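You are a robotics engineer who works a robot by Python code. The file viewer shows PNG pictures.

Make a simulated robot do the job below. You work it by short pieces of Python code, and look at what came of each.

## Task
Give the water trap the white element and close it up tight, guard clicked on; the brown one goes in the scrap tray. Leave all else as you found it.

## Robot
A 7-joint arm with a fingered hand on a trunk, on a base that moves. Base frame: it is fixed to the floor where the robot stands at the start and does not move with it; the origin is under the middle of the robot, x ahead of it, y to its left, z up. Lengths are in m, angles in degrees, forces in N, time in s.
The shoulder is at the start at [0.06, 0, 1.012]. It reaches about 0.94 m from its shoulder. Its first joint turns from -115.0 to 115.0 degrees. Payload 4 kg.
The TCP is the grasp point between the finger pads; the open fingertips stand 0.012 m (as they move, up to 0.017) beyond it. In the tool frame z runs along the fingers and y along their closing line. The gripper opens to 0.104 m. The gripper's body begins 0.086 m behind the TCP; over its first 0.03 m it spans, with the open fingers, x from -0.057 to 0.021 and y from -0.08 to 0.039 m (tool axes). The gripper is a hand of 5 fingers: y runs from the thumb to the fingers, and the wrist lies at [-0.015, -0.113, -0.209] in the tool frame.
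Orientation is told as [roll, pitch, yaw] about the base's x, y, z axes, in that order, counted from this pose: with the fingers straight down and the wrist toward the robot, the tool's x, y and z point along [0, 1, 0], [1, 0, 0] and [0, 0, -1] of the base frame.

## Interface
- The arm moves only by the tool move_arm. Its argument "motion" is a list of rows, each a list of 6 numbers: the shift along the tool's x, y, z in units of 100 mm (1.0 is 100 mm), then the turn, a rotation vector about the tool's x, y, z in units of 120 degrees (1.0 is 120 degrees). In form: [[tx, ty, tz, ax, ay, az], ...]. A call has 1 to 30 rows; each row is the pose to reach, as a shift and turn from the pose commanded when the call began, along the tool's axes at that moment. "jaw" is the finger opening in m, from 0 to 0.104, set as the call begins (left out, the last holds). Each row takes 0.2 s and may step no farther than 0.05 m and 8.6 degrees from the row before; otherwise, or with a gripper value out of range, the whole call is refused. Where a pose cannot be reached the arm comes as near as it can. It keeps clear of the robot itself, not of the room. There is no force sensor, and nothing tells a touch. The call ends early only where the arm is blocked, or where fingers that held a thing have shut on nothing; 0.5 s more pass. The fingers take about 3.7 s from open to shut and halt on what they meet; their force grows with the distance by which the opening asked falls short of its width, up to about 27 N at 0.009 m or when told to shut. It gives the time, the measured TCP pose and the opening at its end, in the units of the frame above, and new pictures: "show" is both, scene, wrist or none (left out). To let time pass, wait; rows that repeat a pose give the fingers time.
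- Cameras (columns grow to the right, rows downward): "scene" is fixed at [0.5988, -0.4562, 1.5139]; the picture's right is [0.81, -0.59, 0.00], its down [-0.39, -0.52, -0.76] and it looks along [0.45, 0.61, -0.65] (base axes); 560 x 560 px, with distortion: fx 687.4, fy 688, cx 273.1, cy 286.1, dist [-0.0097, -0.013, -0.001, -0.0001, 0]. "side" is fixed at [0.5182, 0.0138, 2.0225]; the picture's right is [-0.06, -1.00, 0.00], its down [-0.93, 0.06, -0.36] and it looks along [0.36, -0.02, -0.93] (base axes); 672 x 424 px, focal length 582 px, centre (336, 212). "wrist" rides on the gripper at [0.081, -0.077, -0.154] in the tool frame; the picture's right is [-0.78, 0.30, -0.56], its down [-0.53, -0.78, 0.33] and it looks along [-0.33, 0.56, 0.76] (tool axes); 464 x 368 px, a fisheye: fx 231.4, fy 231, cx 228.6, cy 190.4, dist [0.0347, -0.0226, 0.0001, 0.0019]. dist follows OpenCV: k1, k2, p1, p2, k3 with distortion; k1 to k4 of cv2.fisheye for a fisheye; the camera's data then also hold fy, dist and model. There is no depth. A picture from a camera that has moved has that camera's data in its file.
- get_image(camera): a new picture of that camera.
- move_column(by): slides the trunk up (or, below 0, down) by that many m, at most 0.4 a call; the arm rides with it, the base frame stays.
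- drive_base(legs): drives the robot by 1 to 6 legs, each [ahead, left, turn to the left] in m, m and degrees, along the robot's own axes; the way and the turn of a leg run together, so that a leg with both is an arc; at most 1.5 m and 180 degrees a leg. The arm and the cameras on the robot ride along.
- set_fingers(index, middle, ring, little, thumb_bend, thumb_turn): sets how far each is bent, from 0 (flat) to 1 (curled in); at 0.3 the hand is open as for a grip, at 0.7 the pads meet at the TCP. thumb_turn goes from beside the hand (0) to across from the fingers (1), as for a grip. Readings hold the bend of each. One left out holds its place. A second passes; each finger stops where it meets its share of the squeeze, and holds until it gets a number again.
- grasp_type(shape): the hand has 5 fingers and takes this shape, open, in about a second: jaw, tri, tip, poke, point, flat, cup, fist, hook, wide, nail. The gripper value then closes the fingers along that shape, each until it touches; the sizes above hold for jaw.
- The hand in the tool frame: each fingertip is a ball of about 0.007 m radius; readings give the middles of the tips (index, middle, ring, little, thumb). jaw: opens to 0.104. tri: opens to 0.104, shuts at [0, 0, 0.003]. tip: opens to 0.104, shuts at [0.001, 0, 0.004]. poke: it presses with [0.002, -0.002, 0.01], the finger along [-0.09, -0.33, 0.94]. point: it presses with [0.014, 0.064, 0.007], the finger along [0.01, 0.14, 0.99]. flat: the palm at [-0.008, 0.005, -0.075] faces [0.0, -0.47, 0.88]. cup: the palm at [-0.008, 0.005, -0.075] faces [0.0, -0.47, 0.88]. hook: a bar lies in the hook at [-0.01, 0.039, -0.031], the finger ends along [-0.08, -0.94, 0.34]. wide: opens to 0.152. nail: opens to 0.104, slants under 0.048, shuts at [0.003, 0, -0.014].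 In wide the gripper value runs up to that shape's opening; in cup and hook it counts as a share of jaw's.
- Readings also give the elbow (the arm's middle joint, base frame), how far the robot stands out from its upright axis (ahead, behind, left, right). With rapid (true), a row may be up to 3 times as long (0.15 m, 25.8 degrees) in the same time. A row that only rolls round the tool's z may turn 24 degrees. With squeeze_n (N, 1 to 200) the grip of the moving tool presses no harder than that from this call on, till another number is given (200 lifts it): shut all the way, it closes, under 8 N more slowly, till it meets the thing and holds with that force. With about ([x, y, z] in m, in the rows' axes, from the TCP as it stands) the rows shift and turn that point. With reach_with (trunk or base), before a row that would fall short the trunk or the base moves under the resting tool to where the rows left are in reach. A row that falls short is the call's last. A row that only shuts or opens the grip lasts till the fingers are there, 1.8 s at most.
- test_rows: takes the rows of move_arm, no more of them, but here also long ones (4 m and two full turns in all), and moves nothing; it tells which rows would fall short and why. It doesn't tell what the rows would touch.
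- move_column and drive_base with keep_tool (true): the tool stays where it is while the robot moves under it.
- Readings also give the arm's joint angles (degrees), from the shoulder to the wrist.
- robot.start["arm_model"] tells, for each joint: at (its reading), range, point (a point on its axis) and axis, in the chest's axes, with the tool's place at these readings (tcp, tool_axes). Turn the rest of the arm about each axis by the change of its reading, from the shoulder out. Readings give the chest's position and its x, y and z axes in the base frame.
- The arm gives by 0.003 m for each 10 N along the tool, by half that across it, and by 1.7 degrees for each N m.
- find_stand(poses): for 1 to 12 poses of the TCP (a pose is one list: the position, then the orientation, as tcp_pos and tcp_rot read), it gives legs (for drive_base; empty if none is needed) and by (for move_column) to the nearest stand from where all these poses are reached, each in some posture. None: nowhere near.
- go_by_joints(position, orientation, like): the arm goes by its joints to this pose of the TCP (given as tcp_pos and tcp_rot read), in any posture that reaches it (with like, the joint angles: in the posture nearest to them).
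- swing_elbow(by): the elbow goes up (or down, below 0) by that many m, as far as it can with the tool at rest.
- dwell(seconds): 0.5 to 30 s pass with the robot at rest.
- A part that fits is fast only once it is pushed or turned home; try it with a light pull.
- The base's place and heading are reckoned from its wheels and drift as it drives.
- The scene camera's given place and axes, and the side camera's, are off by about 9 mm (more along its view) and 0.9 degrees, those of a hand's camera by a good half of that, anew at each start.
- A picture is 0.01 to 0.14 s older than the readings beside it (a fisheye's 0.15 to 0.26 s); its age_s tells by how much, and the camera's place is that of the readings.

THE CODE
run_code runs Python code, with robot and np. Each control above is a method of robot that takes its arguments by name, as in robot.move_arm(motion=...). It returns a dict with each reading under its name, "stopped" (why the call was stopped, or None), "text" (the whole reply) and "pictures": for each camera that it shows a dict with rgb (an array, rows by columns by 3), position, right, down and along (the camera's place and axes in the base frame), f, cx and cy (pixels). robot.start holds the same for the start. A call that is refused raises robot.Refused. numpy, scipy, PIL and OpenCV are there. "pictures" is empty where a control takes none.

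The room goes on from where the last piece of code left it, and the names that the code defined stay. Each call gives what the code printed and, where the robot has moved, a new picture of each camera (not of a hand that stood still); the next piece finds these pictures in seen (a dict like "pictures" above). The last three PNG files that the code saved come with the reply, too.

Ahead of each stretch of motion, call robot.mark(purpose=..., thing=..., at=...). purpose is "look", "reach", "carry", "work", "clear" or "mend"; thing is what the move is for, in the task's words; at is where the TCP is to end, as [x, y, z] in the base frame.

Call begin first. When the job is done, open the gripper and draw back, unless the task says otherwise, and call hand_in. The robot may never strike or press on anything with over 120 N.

Request:
begin()

```text
The code runs in /workdir/runs/start0.
time: 0.0
tcp_pos: [0.4784, 0.0437, 1.0786]
tcp_rot: [0.0, -0.1, 0.0]
finger_gap: 0.1038
shape: jaw
bend: [0.3, 0.3, 0.3, 0.3, 0.3, 0.97]
fingertips: [[0.0063, 0.0576, 0.0033], [-0.0103, 0.0592, 0.0041], [-0.0276, 0.0589, 0.0001], [-0.0437, 0.0569, -0.0191], [-0.0009, -0.0592, 0.0026]]
joint angles: [-30.3, -6.7, -22.9, 108.0, -10.0, 41.7, 12.0]
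elbow: [0.0235, -0.0207, 1.3604]
trunk travel left (down, up): [-0.592, 0.398]
robot x, y, heading: [0.0005, 0.0032, 0.0]
stands out: [0.554, 0.276, 0.276, 0.276]
chest position: [0.0004, 0.0009, 1.0125]
chest axes: [[1.0, 0.0, -0.0006], [0.0, 1.0, -0.0006], [0.0006, 0.0006, 1.0]]
at 0 s; pictures: scene, wrist, side
```

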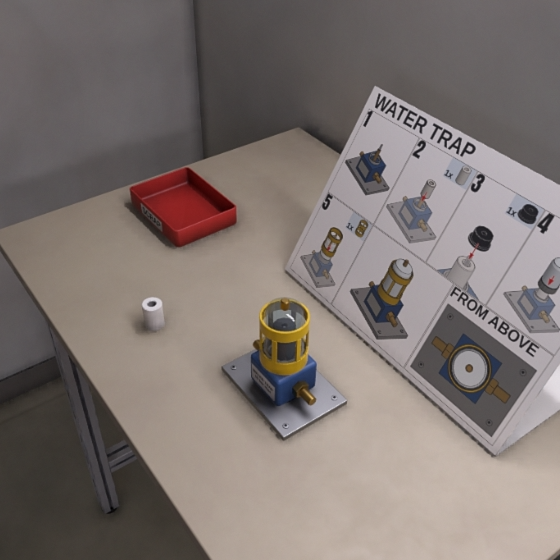

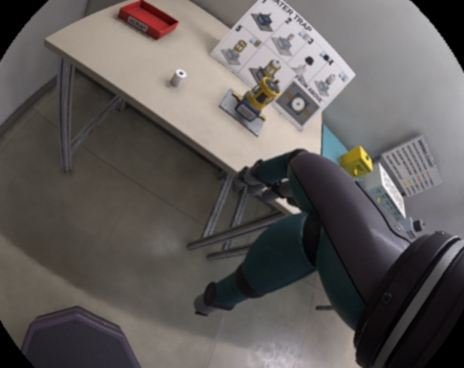

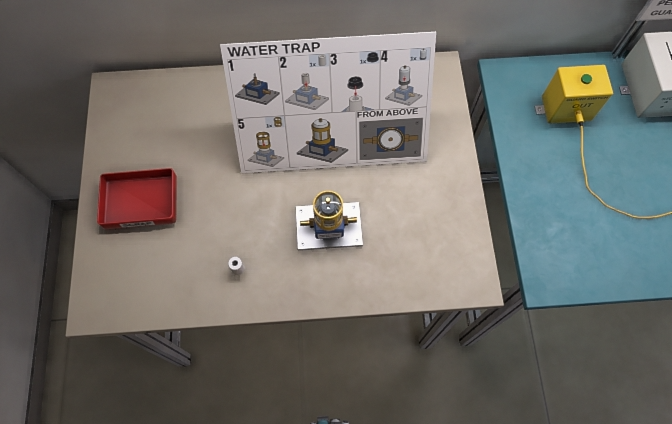

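```python
import numpy as np, cv2
from PIL import Image
print(robot.start.keys())
print(robot.start['arm_model'])
P=robot.start['pictures']
for k,v in P.items():
    print(k,{a:b for a,b in v.items() if a!='rgb'})
def crop(pic,box,s,name):
    im=Image.fromarray(pic['rgb'] if isinstance(pic,dict) else pic).crop(box)
    im=im.resize((im.width*s,im.height*s),Image.LANCZOS); im.save(name)
crop(P['scene'],(280,80,560,460),3,'a.png')
crop(P['scene'],(210,280,360,445),6,'b.png')
crop(P['side'],(210,25,450,185),5,'c.png')
```

```text
dict_keys(['stopped', 'text', 'time', 'tcp_pos', 'tcp_rot', 'finger_gap', 'shape', 'bend', 'fingertips', 'joint angles', 'elbow', 'trunk travel left (down, up)', 'robot x, y, heading', 'stands out', 'chest position', 'chest axes', 'pictures', 'arm_model'])
{'at': [-30.31, -6.68, -22.86, 107.97, -9.97, 41.72, 12.0], 'range': [[-112.0, 112.0], [-18.0, 155.0], [-147.0, 147.0], [2.0, 152.0], [-164.0, 164.0], [-115.0, 115.0], [-172.0, 172.0]], 'point': [[0.0594, -0.0006, -0.0998], [0.0593, -0.0007, 0.0002], [0.0487, -0.0069, 0.1044], [0.024, -0.0214, 0.3477], [0.1325, -0.0059, 0.3249], [0.3632, 0.027, 0.2764], [0.4054, 0.0271, 0.2206]], 'axis': [[0.0006, 0.0006, -1.0], [-0.5046, 0.8633, 0.0002], [-0.1011, -0.0594, 0.9931], [-0.1318, 0.9902, 0.0458], [0.9692, 0.1385, -0.2037], [-0.1659, 0.9783, -0.1243], [0.6023, 0.0007, -0.7983]], 'slides': [False, False, False, False, False, False, False], 'tcp': [0.4768, 0.0422, 0.0673], 'tool_axes': [[0.0, 1.0, 0.0009], [1.0, 0.0, 0.0006], [0.0006, 0.0009, -1.0]]}
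scene {'position': array([ 0.5988, -0.4562,  1.5139]), 'right': array([ 0.805 , -0.5932,  0.    ]), 'down': array([-0.3866, -0.5246, -0.7585]), 'along': array([ 0.45  ,  0.6107, -0.6516]), 'f': 687.4, 'cx': 273.1, 'cy': 286.1, 'fy': 688.0, 'dist': array([-0.0097, -0.013 , -0.001 , -0.0001,  0.    ]), 'model': 'radial', 'age_s': 0.046}
wrist {'position': array([0.4015, 0.1247, 1.2339]), 'right': array([ 0.2971, -0.7755,  0.5571]), 'down': array([-0.7762, -0.5359, -0.3322]), 'along': array([ 0.5562, -0.3337, -0.7612]), 'f': 231.4, 'cx': 228.6, 'cy': 190.4, 'fy': 231.0, 'dist': array([ 0.0347, -0.0226,  0.0001,  0.0019]), 'model': 'fisheye', 'age_s': 0.213}
side {'position': array([0.5182, 0.0138, 2.0225]), 'right': array([-0.0604, -0.9982,  0.    ]), 'down': array([-0.9302,  0.0563, -0.3627]), 'along': array([ 0.3621, -0.0219, -0.9319]), 'f': 582.5, 'cx': 336.0, 'cy': 212.0, 'age_s': 0.046}
at 0 s; pictures: a.png, b.png, c.png
```

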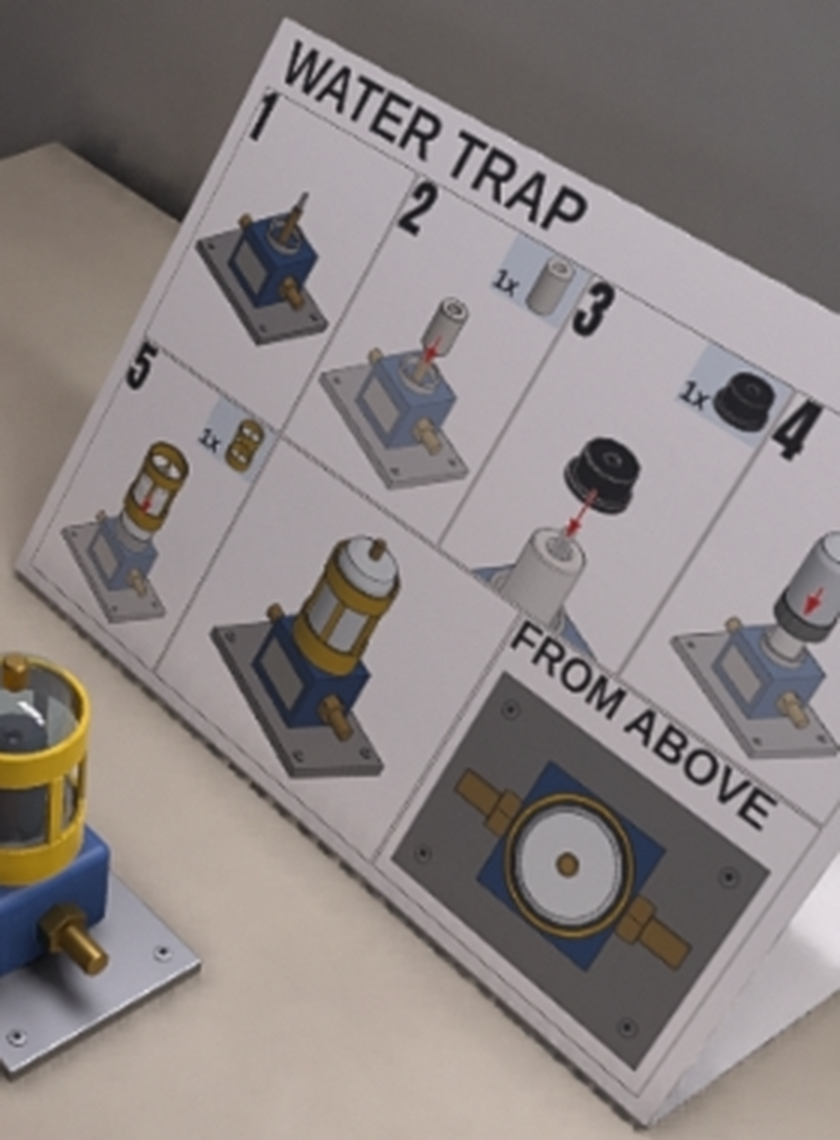

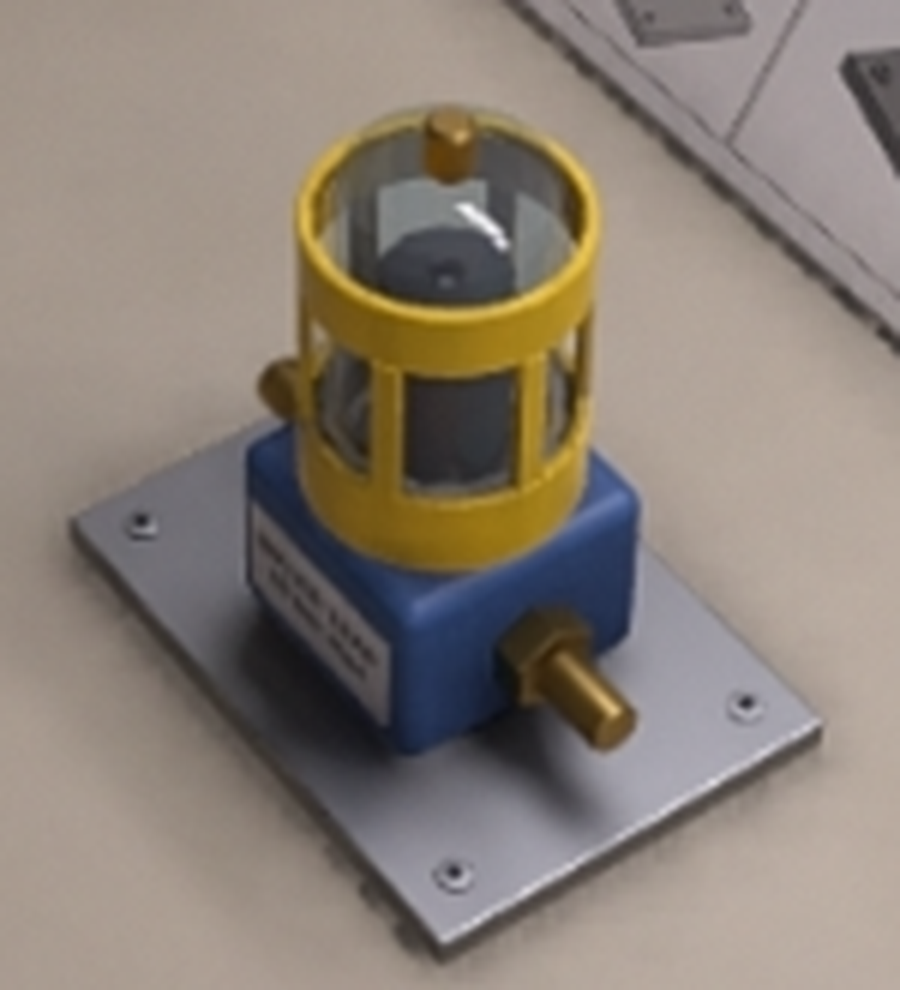

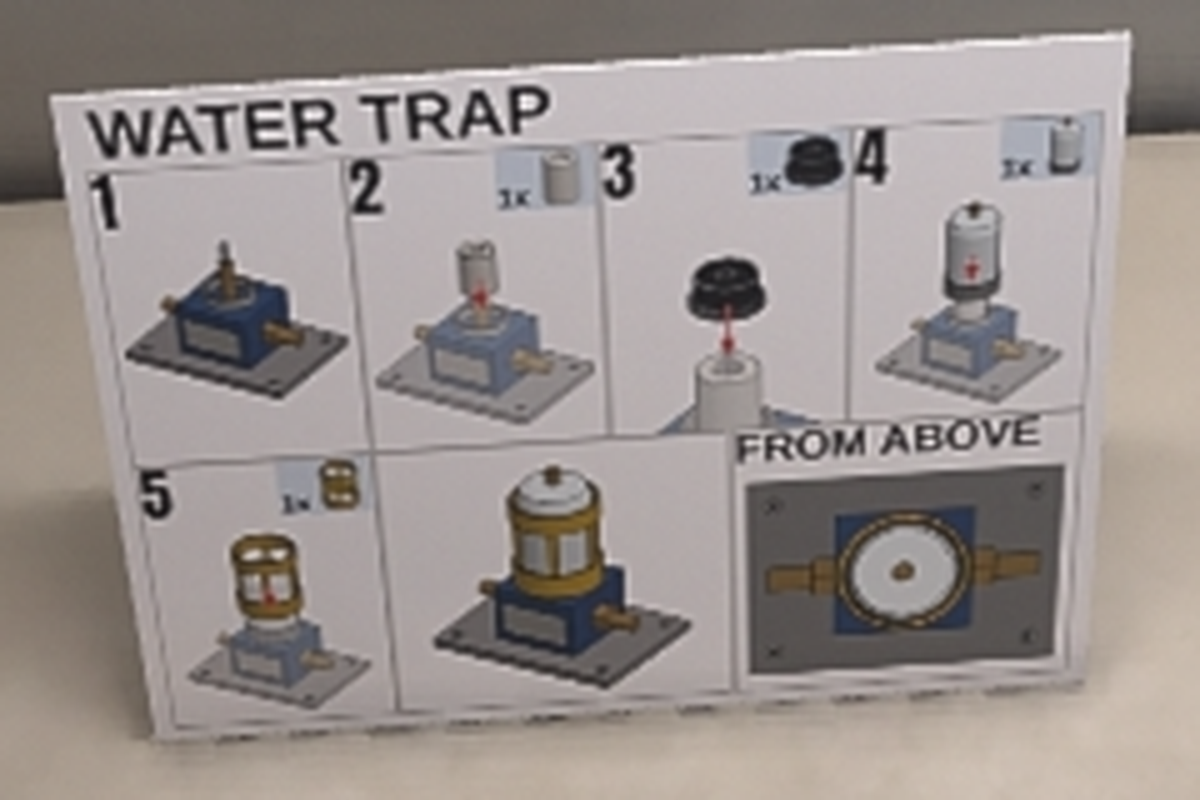

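```python
def getpic(cam):
    r=robot.get_image(camera=cam)
    return r['pictures'][cam]
def avg(cam,n=8):
    ps=[getpic(cam) for i in range(n)]
    p=dict(ps[-1]); p['rgb']=np.clip(np.mean([q['rgb'].astype(float) for q in ps],0)+.5,0,255).astype(np.uint8)
    return p
S0=avg('scene',12); D0=avg('side',12); W0=avg('wrist',12)
crop(S0,(215,285,355,440),7,'a.png')
crop(D0,(285,180,375,260),11,'b.png')
crop(W0,(160,40,300,150),7,'c.png')
print(robot.get_image(camera='side')['text'])
```

```text
taken
at 0 s; pictures: a.png, b.png, c.png
```

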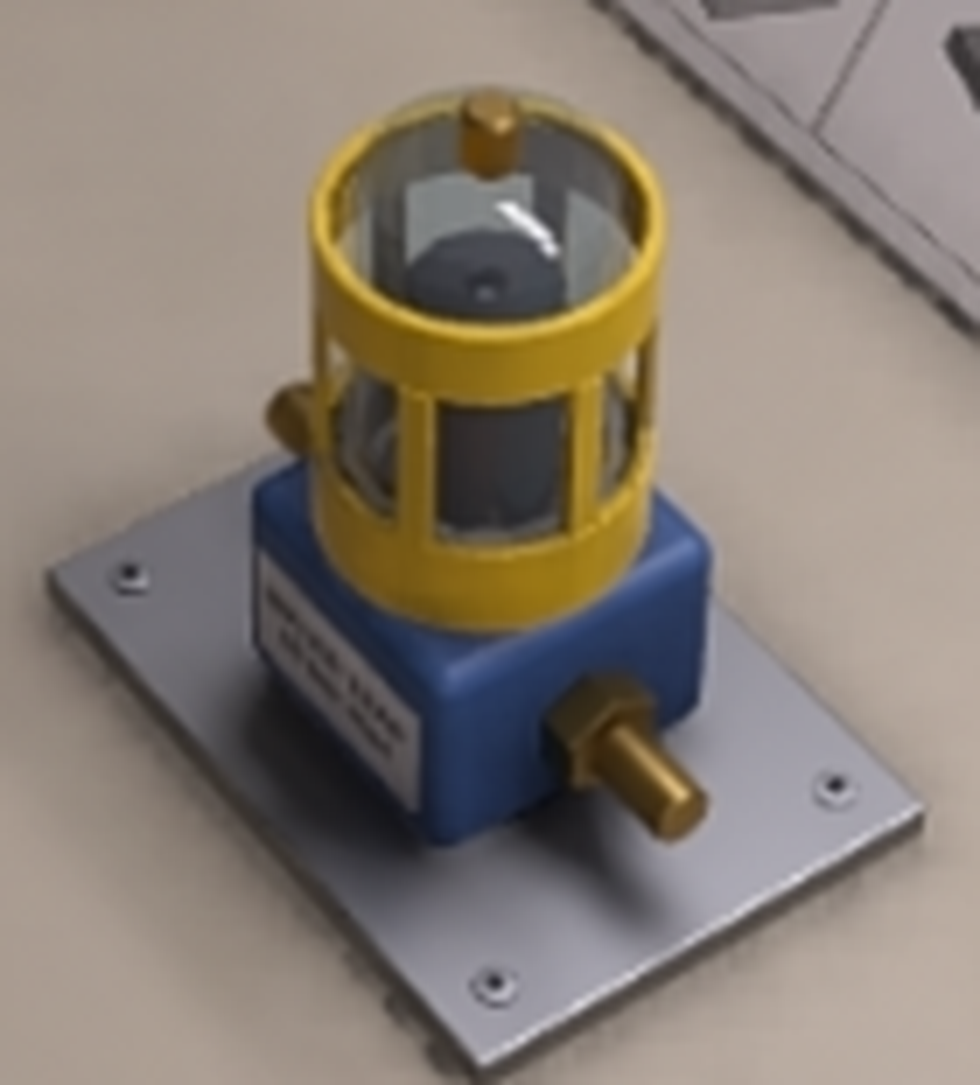

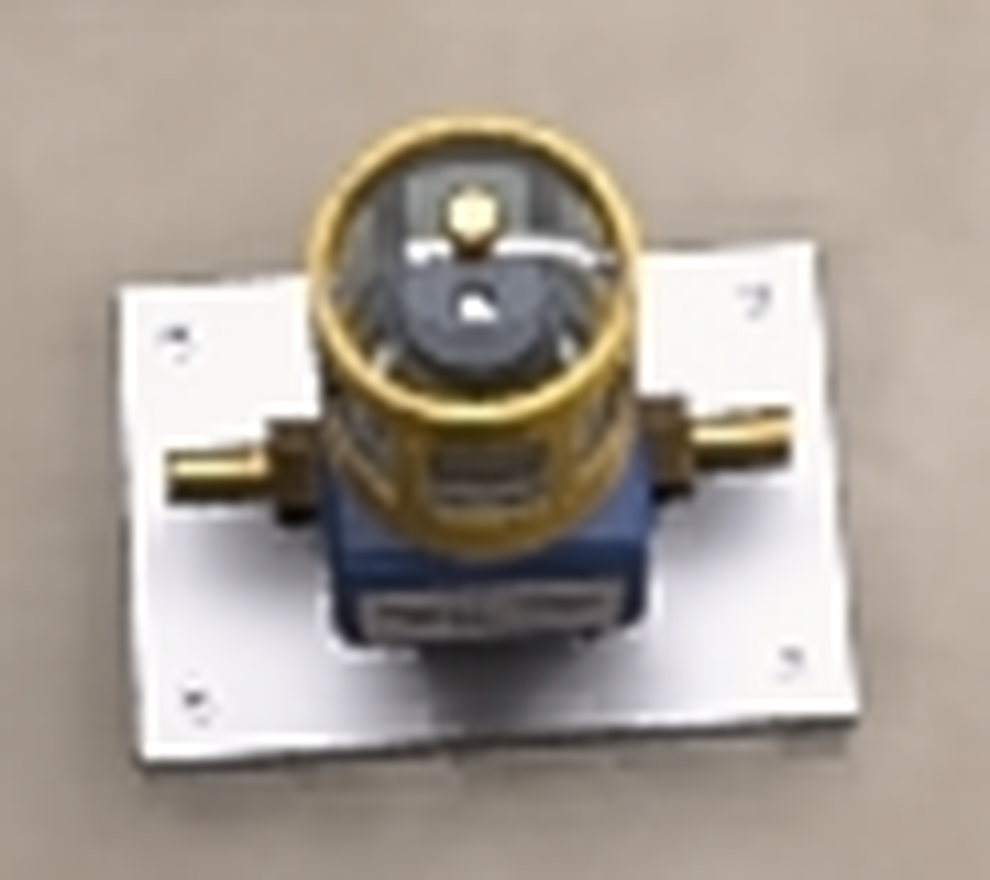

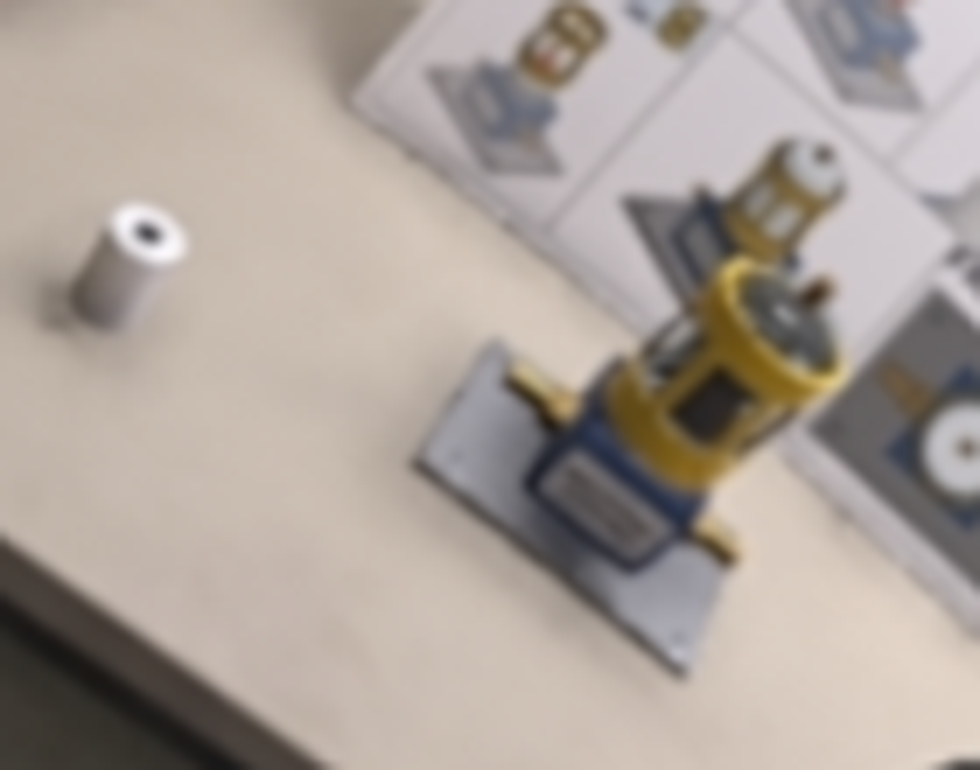

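```python
from scipy.spatial.transform import Rotation as Rot
from scipy.optimize import least_squares
np.set_printoptions(precision=4,suppress=True)
def camR(p): 
    M=np.array([p['right'],p['down'],p['along']]).T
    u,s,vt=np.linalg.svd(M); return u@vt
def Kmat(p): return np.array([[p['f'],0,p['cx']],[0,p.get('fy',p['f']),p['cy']],[0,0,1.]])
def proj(p,X):
    X=np.atleast_2d(np.array(X,float)); Xc=(X-p['position'])@camR(p)
    if p.get('model')=='fisheye':
        r=np.hypot(Xc[:,0],Xc[:,1]); th=np.arctan2(r,Xc[:,2]); k=p['dist']
        td=th*(1+k[0]*th**2+k[1]*th**4+k[2]*th**6+k[3]*th**8)
        x=Xc[:,0]/np.maximum(r,1e-12)*td; y=Xc[:,1]/np.maximum(r,1e-12)*td
        return np.c_[p['f']*x+p['cx'],p['fy']*y+p['cy']]
    d=np.array(p.get('dist',np.zeros(5)),float)
    return cv2.projectPoints(Xc.reshape(-1,1,3),np.zeros(3),np.zeros(3),Kmat(p),d)[0].reshape(-1,2)
def ray(p,uv):
    uv=np.array(uv,float).reshape(1,1,2)
    if p.get('model')=='fisheye':
        n=cv2.fisheye.undistortPoints(uv,Kmat(p),np.array(p['dist'],float)).ravel()
    else:
        n=cv2.undistortPoints(uv,Kmat(p),np.array(p.get('dist',np.zeros(5)),float)).ravel()
    d=camR(p)@np.array([n[0],n[1],1.]); return np.array(p['position']),d/np.linalg.norm(d)
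def tri(obs):
    A=np.zeros((3,3));b=np.zeros(3)
    for p,uv in obs:
        o,d=ray(p,uv); M=np.eye(3)-np.outer(d,d); A+=M;b+=M@o
    X=np.linalg.solve(A,b)
    return X,[ (proj(p,X)[0]-uv).round(1) for p,uv in obs]
def onz(p,uv,z):
    o,d=ray(p,uv); return o+d*(z-o[2])/d[2]
def U(box,s,xy): return np.array([box[0]+xy[0]/s-.5,box[1]+xy[1]/s-.5])
sb=(215,285);db=(285,180);wb=(160,40)
pts={'scrNL':((130,575),(197,700),(458,460)),'scrNR':((495,985),(790,660),(679,640)),'scrFR':((835,787),(755,298),None),
'nip':((491,112),(472,213),(824,285)),'cNL':((48,572),(142,760),(417,457)),'cNR':((483,1065),(858,712),(685,670)),'cFR':((923,806),(812,243),None),
'gtop':((488,215),(474,268),(780,322))}
for k,(a,b,c) in pts.items():
    print(k,tri([(S0,U(sb,7,a)),(D0,U(db,11,b))]))
    if c: print('   ',tri([(S0,U(sb,7,a)),(D0,U(db,11,b)),(W0,U(wb,7,c))]))
crop(S0,(0,110,320,350),4,'a.png')
crop(D0,(55,55,275,345),4,'b.png')
crop(W0,(30,0,370,170),4,'c.png')
```

```text
scrNL (array([0.9099, 0.0602, 0.8585]), [array([-3.5,  2. ]), array([ 0.3, -2.4])])
    (array([0.9098, 0.0595, 0.8543]), [array([-3.2,  4.6]), array([ 0.8, -1.7]), array([-0. , -1.8])])
scrNR (array([ 0.9098, -0.0533,  0.8573]), [array([-2.5,  1.5]), array([ 0.2, -1.6])])
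    (array([ 0.9092, -0.0545,  0.8538]), [array([-2.4,  4.2]), array([ 0.7, -0.8]), array([-0. , -1.8])])
scrFR (array([ 0.986 , -0.0523,  0.8542]), [array([-2.4,  1.4]), array([ 0.3, -1.6])])
nip (array([0.9497, 0.0034, 0.9934]), [array([-2.8,  1.6]), array([ 0.4, -1.9])])
    (array([0.9499, 0.0029, 0.9908]), [array([-2.4,  3.4]), array([ 0.7, -1.4]), array([ 0. , -1.1])])
cNL (array([0.8992, 0.0713, 0.8566]), [array([-3.4,  2. ]), array([ 0.3, -2.4])])
    (array([0.8997, 0.0719, 0.8507]), [array([-3.1,  4.6]), array([ 0.2, -1.8]), array([ 0.3, -1.5])])
cNR (array([ 0.8983, -0.0655,  0.8575]), [array([-2.4,  1.4]), array([ 0.2, -1.5])])
    (array([ 0.8994, -0.0648,  0.8507]), [array([-2.1,  4.1]), array([-0.3, -1. ]), array([ 0.4, -1.1])])
cFR (array([ 0.9968, -0.0643,  0.8533]), [array([-2.1,  1.2]), array([ 0.3, -1.3])])
gtop (array([0.949 , 0.0033, 0.9709]), [array([-3.1,  1.7]), array([ 0.4, -2. ])])
    (array([0.9494, 0.0032, 0.9677]), [array([-2.7,  3.6]), array([ 0.5, -1.6]), array([ 0.1, -1.1])])
at 0 s; pictures: a.png, b.png, c.png
```

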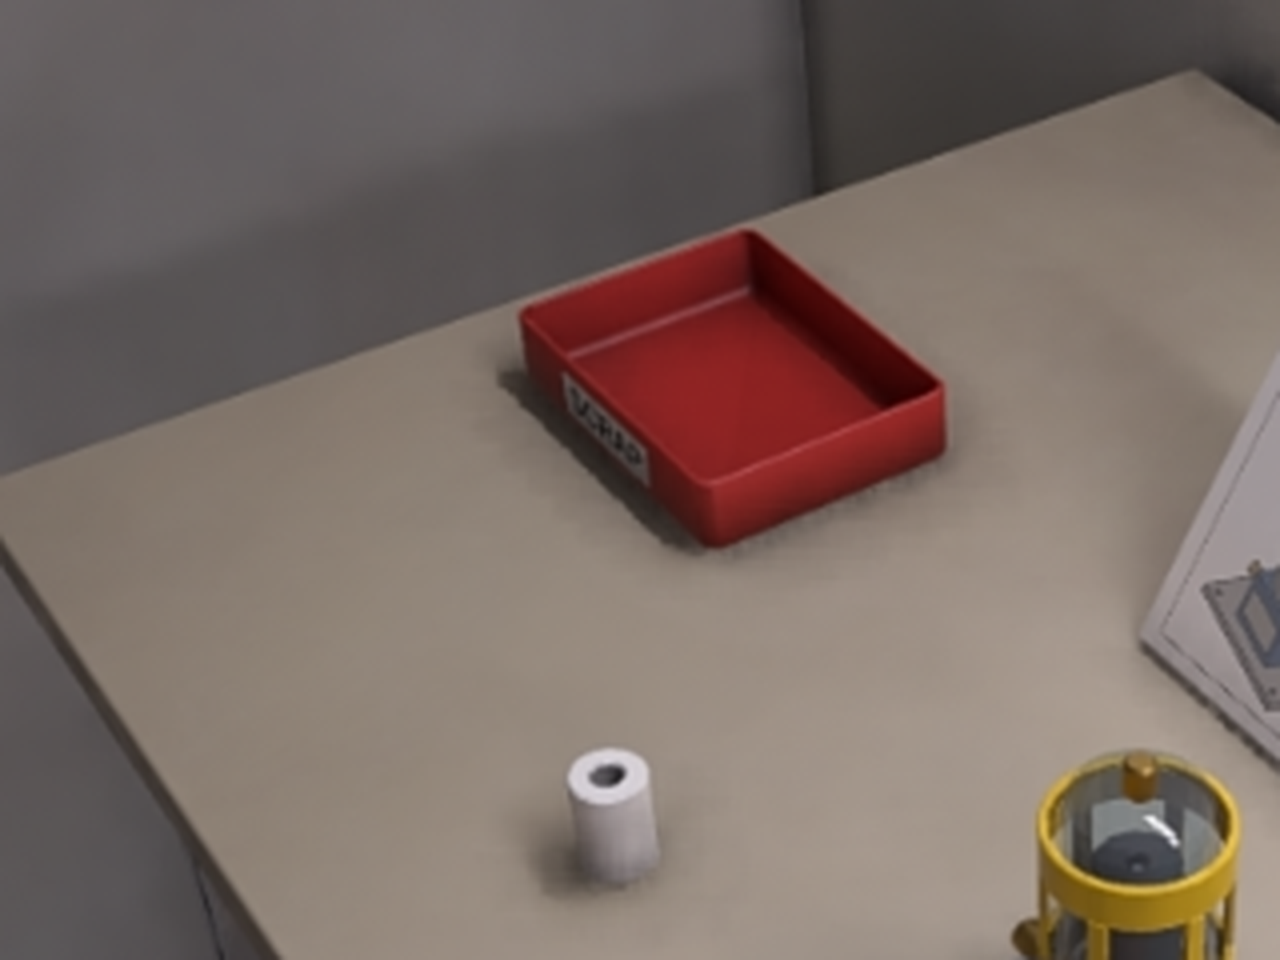

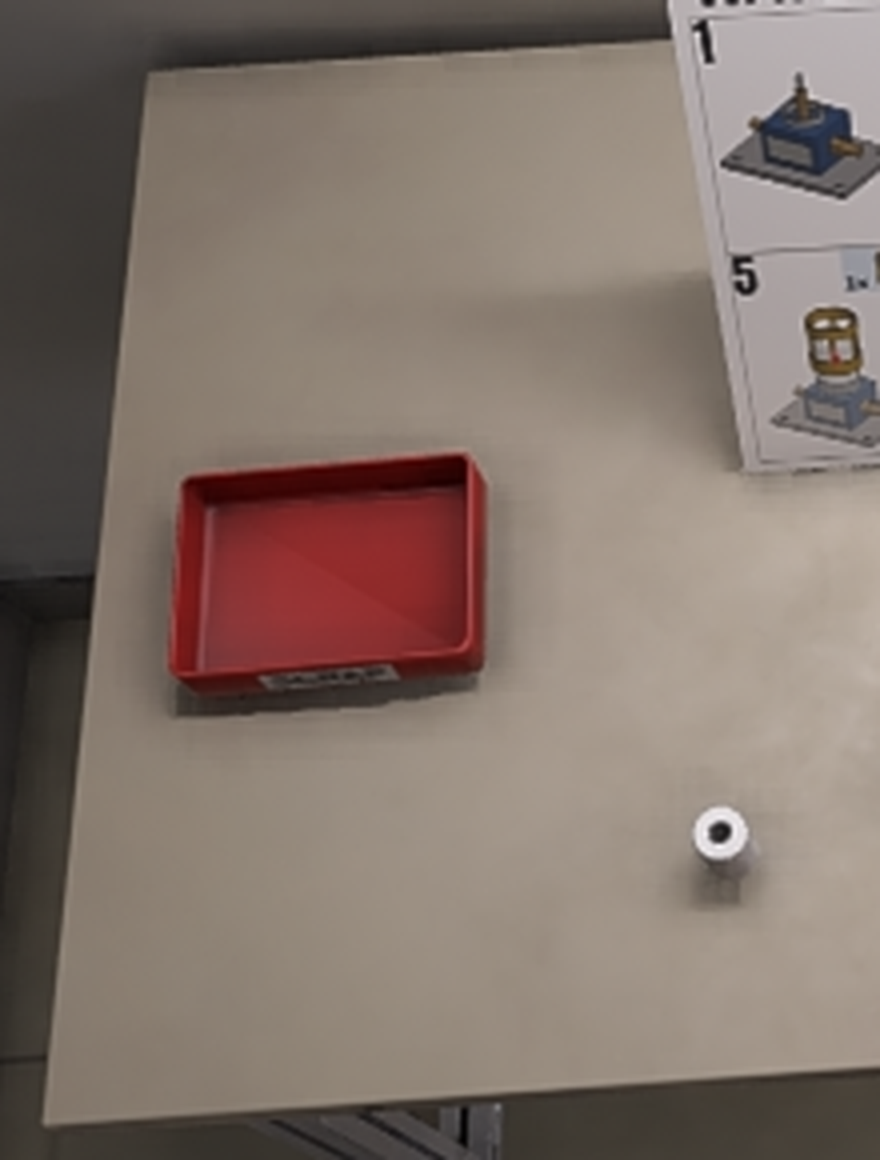

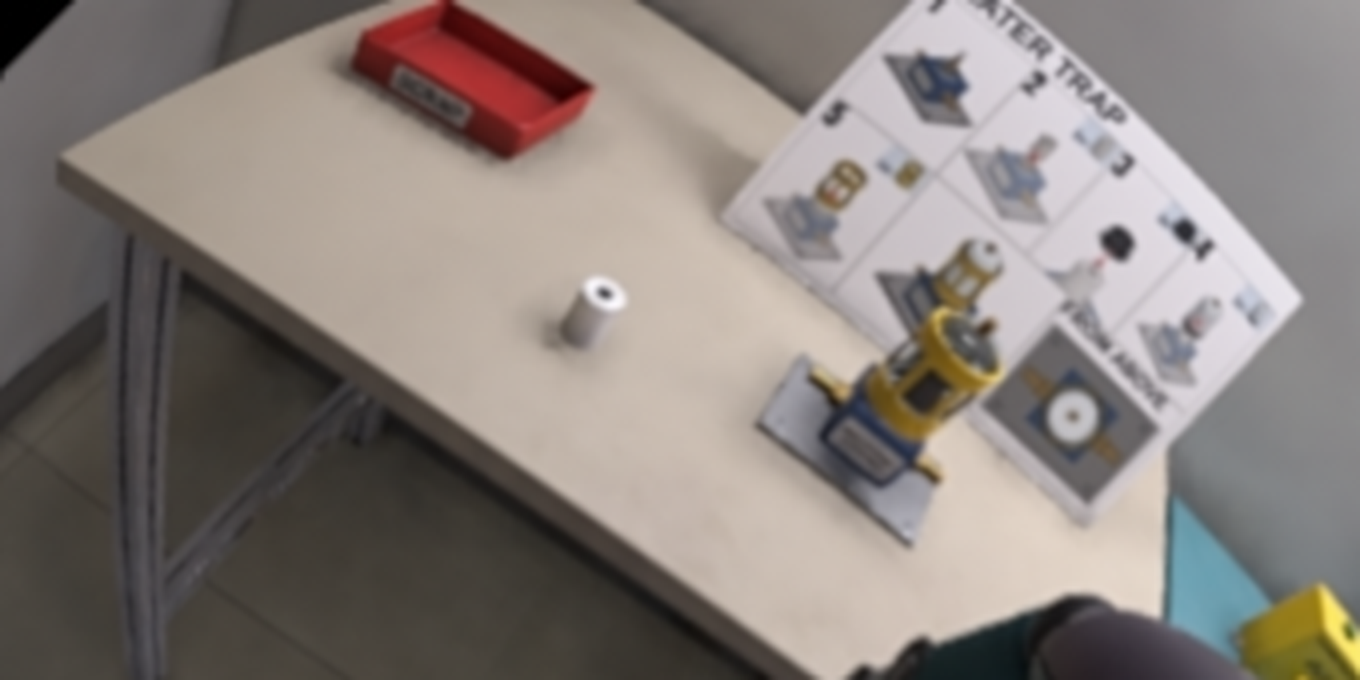

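```python
OB=[] # (camname, ptname, uv)
for k,(a,b,c) in pts.items():
    OB.append(('S',k,U(sb,7,a)));OB.append(('D',k,U(db,11,b)))
    if c: OB.append(('W',k,U(wb,7,c)))
p2={'wtop':((608,775),(720,832),(603,294)),'tFL':((1197,69),(147,73),None),'tNL':(None,(45,1123),(57,157)),
'trNL':((520,313),(168,674),(360,37)),'trFL':((752,229),(181,478),None),'trFR':((944,383),(472,452),(595,87)),'trNR':((708,485),(472,653),(519,128)),
'bBL':((1141,640),(742,472),(719,217))}
for k,(a,b,c) in p2.items():
    if a: OB.append(('S',k,U((0,110),4,a)))
    if b: OB.append(('D',k,U((55,55),4,b)))
    if c: OB.append(('W',k,U((30,0),4,c)))
OB+= [('S','bTL',U((280,80),3,(284,17))),('D','bTL',U((210,25),5,(51,95))),('D','bTR',U((210,25),5,(1130,31))),('W','bTR',U((30,0),4,(1304,298))),
('S','bBR',U((280,80),3,(646,1125))),('D','bBR',U((210,25),5,(1083,683))),('W','bBR',U((30,0),4,(1086,521))),
('S','dot',U((280,80),3,(568,864))),('D','dot',U((210,25),5,(904,571))),('W','dot',U((30,0),4,(1072,415))),
('S','fa1',U((280,80),3,(636,1070))),('D','fa1',U((210,25),5,(1052,656))),('W','fa1',U((30,0),4,(1089,502))),
('S','fa2',U((280,80),3,(770,873))),('D','fa2',U((210,25),5,(1066,463))),('W','fa2',U((30,0),4,(1159,428))),
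]
def adj(p,v):
    q=dict(p); R=Rot.from_rotvec(v[3:6]).as_matrix()@camR(p)
    q['position']=p['position']+v[:3]; q['right'],q['down'],q['along']=R.T; return q
names=sorted({o[1] for o in OB}); C0={'S':S0,'D':D0,'W':W0}
X0=np.array([tri([(C0[c],uv) for c,n,uv in OB if n==k])[0] for k in names])
def res(x):
    C={c:adj(C0[c],x[6*i:6*i+6]) for i,c in enumerate('SDW')}
    X=dict(zip(names,x[18:].reshape(-1,3))); r=[]
    for c,n,uv in OB: r+=list((proj(C[c],X[n])[0]-uv)/0.5)
    for i,s in enumerate([1,1,.55]):
        r+=list(x[6*i:6*i+3]/(.006*s))+list(x[6*i+3:6*i+6]/(np.radians(.55)*s))
    for g in (['tFL','tNL'],['trNL','trFL','trFR','trNR'],['scrNL','scrNR','scrFR'],['cNL','cNR','cFR'],['bTL','bTR'],['bBL','bBR']):
        for n in g[1:]: r.append((X[n][2]-X[g[0]][2])/.0005)
    r+=list((X['nip'][:2]-X['gtop'][:2])/.0005)+list((X['nip'][:2]-(X['scrNL'][:2]+X['scrFR'][:2])/2)/.0005)
    return np.array(r)
sol=least_squares(res,np.r_[np.zeros(18),X0.ravel()],x_scale=.01,loss='soft_l1')
print(sol.cost,sol.x[:18].reshape(3,6))
XX=dict(zip(names,sol.x[18:].reshape(-1,3)))
for k in names: print(k,XX[k])
vS,vD=sol.x[:6],sol.x[6:12]
S=adj(S0,vS);D=adj(D0,vD)
print(sol.fun[:2*len(OB)].round(1))
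```

```text
26.895755238260282 [[-0.0008 -0.0079  0.0012 -0.0045 -0.0021  0.0233]
 [-0.0065  0.0026 -0.0033  0.0001 -0.0055 -0.007 ]
 [ 0.0018  0.0007  0.0005  0.0045  0.0014  0.0003]]
bBL [1.0832 0.1912 0.846 ]
bBR [ 1.0852 -0.2241  0.8461]
bTL [1.2302 0.1904 1.106 ]
bTR [ 1.2329 -0.224   1.106 ]
cFR [ 0.994  -0.0639  0.8497]
cNL [0.8959 0.0728 0.8496]
cNR [ 0.8968 -0.0645  0.8496]
dot [ 1.115  -0.1417  0.9026]
fa1 [ 1.0912 -0.2097  0.8608]
fa2 [ 1.1395 -0.2095  0.9432]
gtop [0.9452 0.0043 0.9673]
nip [0.9452 0.0042 0.9905]
scrFR [ 0.9828 -0.0525  0.8517]
scrNL [0.907  0.0612 0.8518]
scrNR [ 0.9072 -0.0535  0.8518]
tFL [1.3734 0.546  0.8453]
tNL [0.7468 0.5432 0.8453]
trFL [1.0848 0.4897 0.8786]
trFR [1.0886 0.3358 0.8789]
trNL [0.9705 0.4861 0.8787]
trNR [0.9745 0.3312 0.8788]
wtop [0.864  0.1997 0.8825]
[ 0.5  0.6  0.2 -0.2 -1.3 -0.8 -0.2  0.1  0.7 -0.1 -0.2 -1.1  0.1 -0.3
  0.5 -0.3 -0.4 -0.1 -0.1  0.6  0.  -0.2  0.2  0.  -0.3  0.2  0.   0.1
 -0.2 -0.  -0.6 -0.3  1.4  0.5  0.2  0.1 -0.3  0.3 -0.1  0.1 -0.1 -0.2
  0.3  0.1  0.1 -0.1 -0.1  0.3  0.1  0.1 -0.6  0.2  0.2 -0.8 -0.4  0.3
  0.8  0.2  0.1 -0.6  1.6  0.3 -1.  -2.1 -0.4 -0.4  0.5 -0.3  1.2  1.8
 -1.9  0.8  0.  -0.6 -0.8  0.9 -1.4 -2.1  2.5  0.7  0.1 -0.9  1.2  0.2
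 -1.3  0.3  0.5 -0.3 -0.2  1.   0.5  0.2 -0.7 -1.  -0.2  0.1 -0.2 -1.3
  0.   2.9  0.   0.1 -0.1  0.   0.2 -0.  -0.2 -0.2  0.5 -0.5 -0.5  1.3
  0.2 -0.1 -0.3  0.5  0.2 -0. ]
at 0 s; pictures: none, as the robot has not moved
```

```python
def circ(c,r,z,n=72):
    t=np.linspace(0,2*np.pi,n+1); return np.c_[c[0]+r*np.cos(t),c[1]+r*np.sin(t),np.full(n+1,z)]
def overlay(p,box,s,curves,name,gain=1.0):
    im=Image.fromarray(p['rgb']).crop(box); im=np.array(im.resize((im.width*s,im.height*s),Image.BICUBIC))
    if gain!=1: im=(255*(im/255.)**(1/gain)).astype(np.uint8)
    cols=[(255,0,0),(0,255,0),(0,255,255),(255,0,255),(255,255,255),(0,0,255),(255,128,0)]
    for i,c in enumerate(curves):
        uv=(proj(p,c)+.5-np.array(box[:2]))*s
        if len(uv)==1: cv2.drawMarker(im,tuple(uv[0].round().astype(int).tolist()),cols[i%7],cv2.MARKER_CROSS,14,1)
        else: cv2.polylines(im,[(uv*16).round().astype(np.int32)],False,cols[i%7],1,cv2.LINE_AA,4)
    Image.fromarray(im).save(name)
A=np.array([.9452,.0043])
def sq(c,hx,hy,z): return np.array([[c[0]+a*hx,c[1]+b*hy,z] for a,b in [(1,1),(1,-1),(-1,-1),(-1,1),(1,1)]])
cv=[circ(A,.0295,.9673),circ(A,.0295,.895),sq(A,.031,.031,.895),circ(A,.005,.9905),circ(A,.0135,.950)]
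overlay(S,(215,285,355,440),7,cv,'a.png');overlay(D,(285,180,375,260),11,cv,'b.png')
Wp=XX['wtop']
overlay(S,(130,285,180,345),14,[circ(Wp,.0135,.8825),circ(Wp,.0135,.845),circ(Wp,.006,.8825)],'c.png')
```

```text
at 0 s; pictures: a.png, b.png, c.png
```

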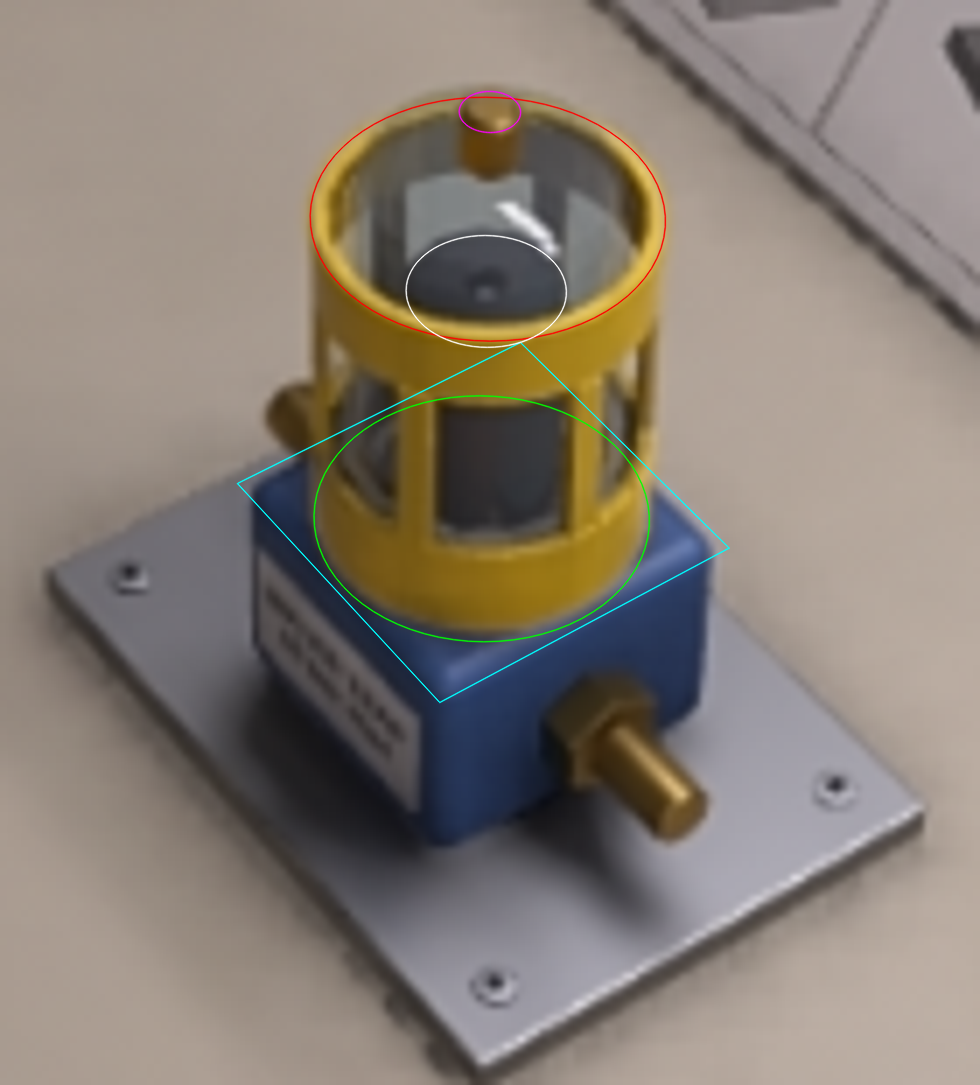

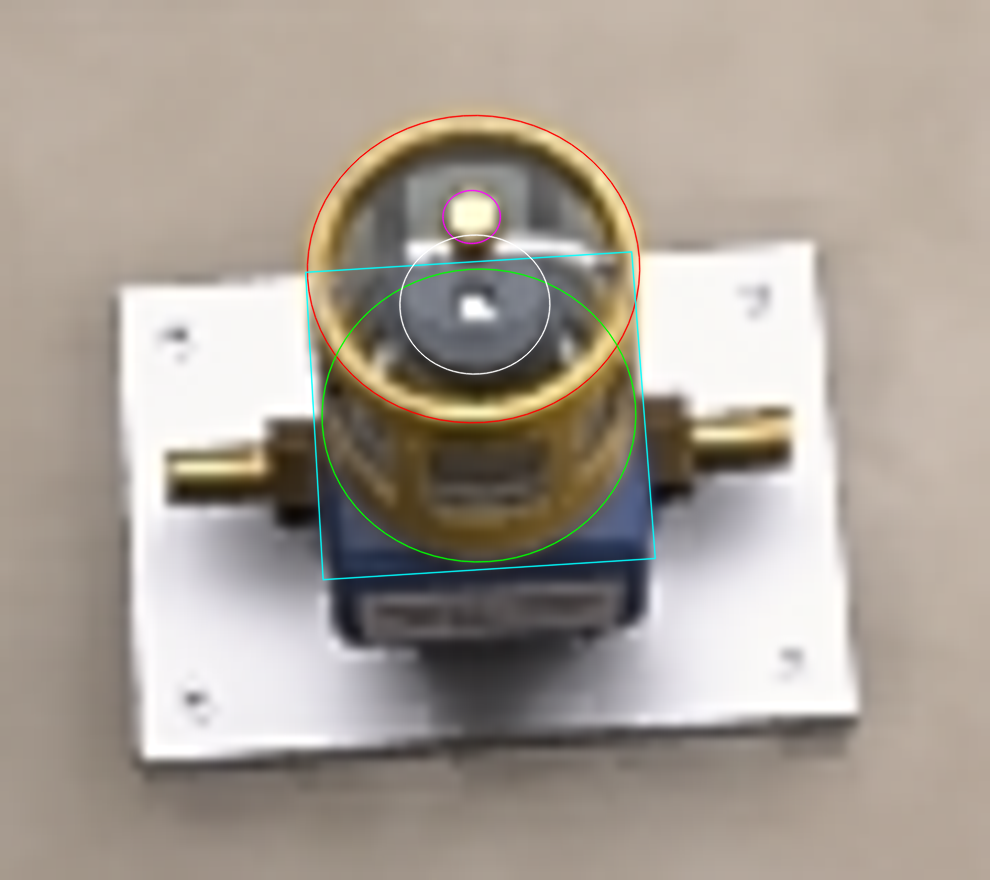

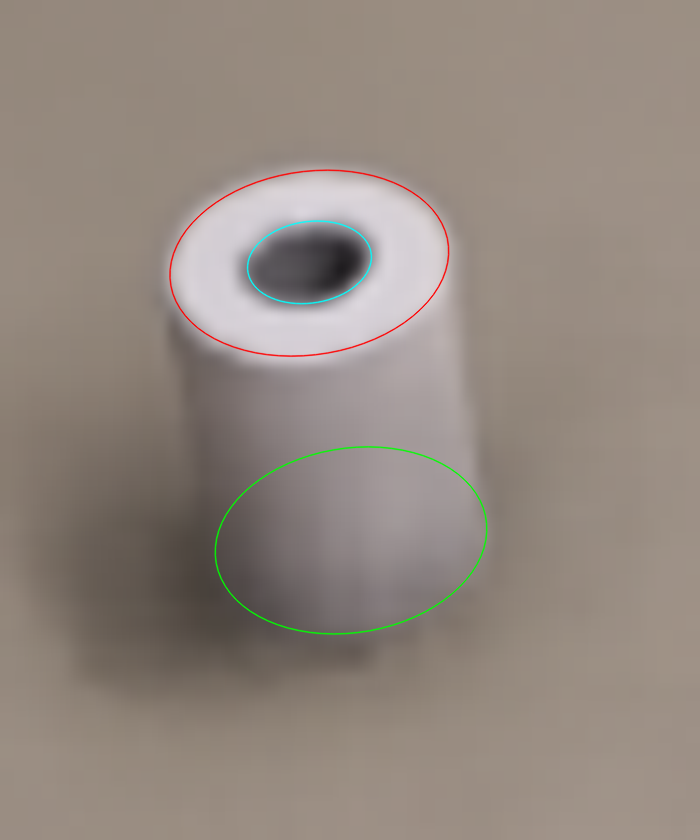

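```python
R0=np.array([[0,1,0],[1,0,0],[0,0,-1.]]).T
def Rrpy(rpy): return Rot.from_euler('xyz',rpy,degrees=True).as_matrix()@R0
def Ry(yaw): return Rrpy([0,0,yaw])
def rowof(p0,Rc,p,R):
    return list(Rc.T@(np.array(p)-p0)/.1)+list(Rot.from_matrix(Rc.T@R).as_rotvec(degrees=True)/120)
st=robot.start
p0=np.array(st['tcp_pos']);Rc=Rrpy(st['tcp_rot'])
rows=[rowof(p0,Rc,[.58,0,.95],Ry(y)) for y in range(0,-181,-15)]
r=robot.test_rows(motion=rows); print(r)
rows=[rowof(p0,Rc,[.58,0,.95],Ry(y)) for y in range(0,181,15)]
r=robot.test_rows(motion=rows); print(r)
print(robot.find_stand(poses=[[.945,.004,.95,0,0,y] for y in (-120,-60,0,60,120)]+[[1.03,.41,.89,0,0,0],[.864,.2,.87,0,0,0]]))
```

```text
{'stopped': None, 'text': 'would fall short: row 13 (row 13: joint 6 at its end (1 is at the shoulder); short by 0.002 m and 17.0 degrees; the last pose is in reach with the trunk moved by 0.05 m; with reach_with the robot looks for a place from which the rows are in reach)\nfingertips at the last pose, as now bent (base frame): [[0.521, -0.007, 0.947], [0.52, 0.01, 0.946], [0.52, 0.027, 0.95], [0.522, 0.042, 0.97], [0.638, -0.001, 0.948]]', 'would fall short': 'row 13 (row 13: joint 6 at its end (1 is at the shoulder); short by 0.002 m and 17.0 degrees; the last pose is in reach with the trunk moved by 0.05 m; with reach_with the robot looks for a place from which the rows are in reach)', 'fingertips at the last pose, as now bent (base frame)': [[0.521, -0.007, 0.947], [0.52, 0.01, 0.946], [0.52, 0.027, 0.95], [0.522, 0.042, 0.97], [0.638, -0.001, 0.948]], 'pictures': {}}
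{'stopped': None, 'text': 'would fall short: row 12, 13 (row 12: joint 6 at its end (1 is at the shoulder); short by 0.0 m and 6.0 degrees; the last pose is in reach with the trunk moved by 0.05 m; with reach_with the robot looks for a place from which the rows are in reach)\nfingertips at the last pose, as now bent (base frame): [[0.521, -0.007, 0.947], [0.52, 0.01, 0.946], [0.52, 0.027, 0.95], [0.522, 0.042, 0.97], [0.638, -0.001, 0.948]]', 'would fall short': 'row 12, 13 (row 12: joint 6 at its end (1 is at the shoulder); short by 0.0 m and 6.0 degrees; the last pose is in reach with the trunk moved by 0.05 m; with reach_with the robot looks for a place from which the rows are in reach)', 'fingertips at the last pose, as now bent (base frame)': [[0.521, -0.007, 0.947], [0.52, 0.01, 0.946], [0.52, 0.027, 0.95], [0.522, 0.042, 0.97], [0.638, -0.001, 0.948]], 'pictures': {}}
{'stopped': None, 'text': 'legs: [[0.45, 0.075, 0.0]]\nby: 0.0', 'legs': [[0.45, 0.075, 0.0]], 'by': 0.0, 'pictures': {}}
at 0 s; pictures: scene, wrist, side
```

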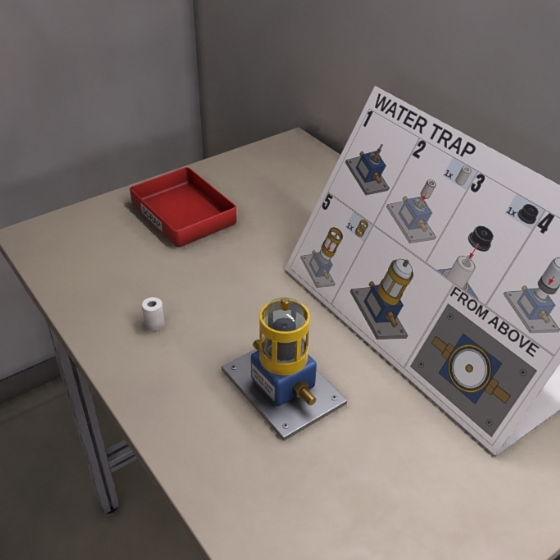

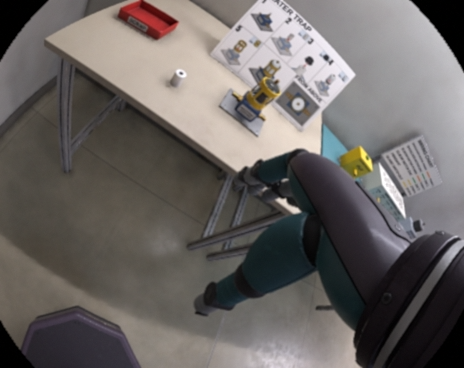

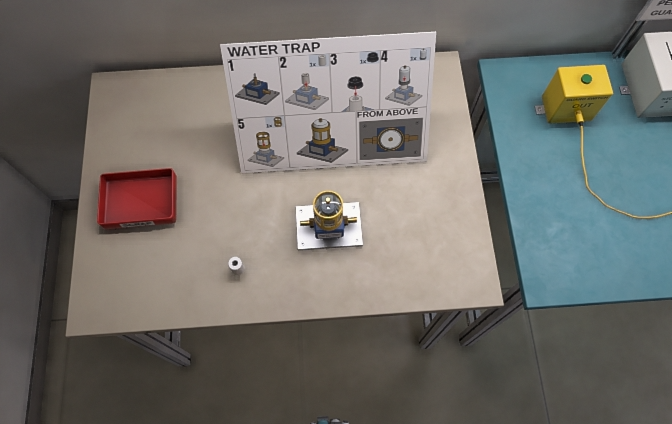

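```python
for dx,dy in [(.36,0),(.38,0),(.38,.05)]:
  for dz in [0,.1]:
    o=np.array([dx,dy,dz])
    print(o)
    for nm,seq in {'neg':[([.945,.004,.95],y) for y in range(0,-181,-10)],'pos':[([.945,.004,.95],y) for y in range(0,181,10)],
      'neghi':[([.945,.004,1.07],y) for y in range(0,-181,-10)],'poshi':[([.945,.004,1.07],y) for y in range(0,181,10)],
      'tray':[([.945,.004,1.0],0),([1.02,.40,.95],20),([1.02,.40,.875],20),([.864,.2,.95],-30),([.864,.2,.87],-30)]}.items():
        r=robot.test_rows(motion=[rowof(p0,Rc,np.array(p)-o,Ry(y)) for p,y in seq]); print('  ',nm,r['text'].split('\n')[0][:130])
```

```text
[0.36 0.   0.  ]
   neg would fall short: row 18, 19 (row 18: joint 6 at its end (1 is at the shoulder); short by 0.001 m and 10.0 degrees; the last pose 
   pos would fall short: row 17, 18, 19 (row 17: joint 6 at its end (1 is at the shoulder); short by 0.001 m and 3.0 degrees; the last po
   neghi would fall short: row 15, 16, 17, 18, 19 (row 15: joint 6 at its end (1 is at the shoulder); short by 0.001 m and 12.0 degrees; th
   poshi would fall short: row 14, 15, 16, 17, 18, 19 (row 14: joint 6 at its end (1 is at the shoulder); short by 0.001 m and 5.0 degrees;
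   tray every row is in reach
[0.36 0.   0.1 ]
   neg every row is in reach
   pos every row is in reach
   neghi would fall short: row 17, 18, 19 (row 17: joint 6 at its end (1 is at the shoulder); short by 0.002 m and 7.0 degrees; the last po
   poshi would fall short: row 17, 18, 19 (row 17: joint 6 at its end (1 is at the shoulder); short by 0.0 m and 10.0 degrees; the last pos
   tray every row is in reach
[0.38 0.   0.  ]
   neg every row is in reach
   pos every row is in reach
   neghi would fall short: row 15, 16, 17, 18, 19 (row 15: joint 6 at its end (1 is at the shoulder); short by 0.001 m and 8.0 degrees; the
   poshi would fall short: row 15, 16, 17, 18, 19 (row 15: joint 6 at its end (1 is at the shoulder); short by 0.001 m and 10.0 degrees; th
   tray every row is in reach
[0.38 0.   0.1 ]
   neg every row is in reach
   pos every row is in reach
   neghi would fall short: row 18, 19 (row 18: joint 6 at its end (1 is at the shoulder); short by 0.001 m and 9.0 degrees; the last pose i
   poshi would fall short: row 18, 19 (row 18: joint 6 at its end (1 is at the shoulder); short by 0.0 m and 10.0 degrees; the last pose is
   tray every row is in reach
[0.38 0.05 0.  ]
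   neg every row is in reach
   pos would fall short: row 18, 19 (row 18: joint 6 at its end (1 is at the shoulder); short by 0.001 m and 4.0 degrees; another posture
   neghi would fall short: row 16, 17, 18, 19 (row 16: joint 6 at its end (1 is at the shoulder); short by 0.001 m and 12.0 degrees; the la
   poshi would fall short: row 14, 15, 16, 17, 18, 19 (row 14: joint 6 at its end (1 is at the shoulder); short by 0.0 m and 6.0 degrees; t
   tray every row is in reach
[0.38 0.05 0.1 ]
   neg every row is in reach
   pos every row is in reach
   neghi would fall short: row 18, 19 (row 18: joint 6 at its end (1 is at the shoulder); short by 0.001 m and 4.0 degrees; the last pose i
   poshi would fall short: row 17, 18, 19 (row 17: joint 6 at its end (1 is at the shoulder); short by 0.0 m and 6.0 degrees; the last pose
   tray every row is in reach
at 0 s; pictures: scene, wrist, side
```

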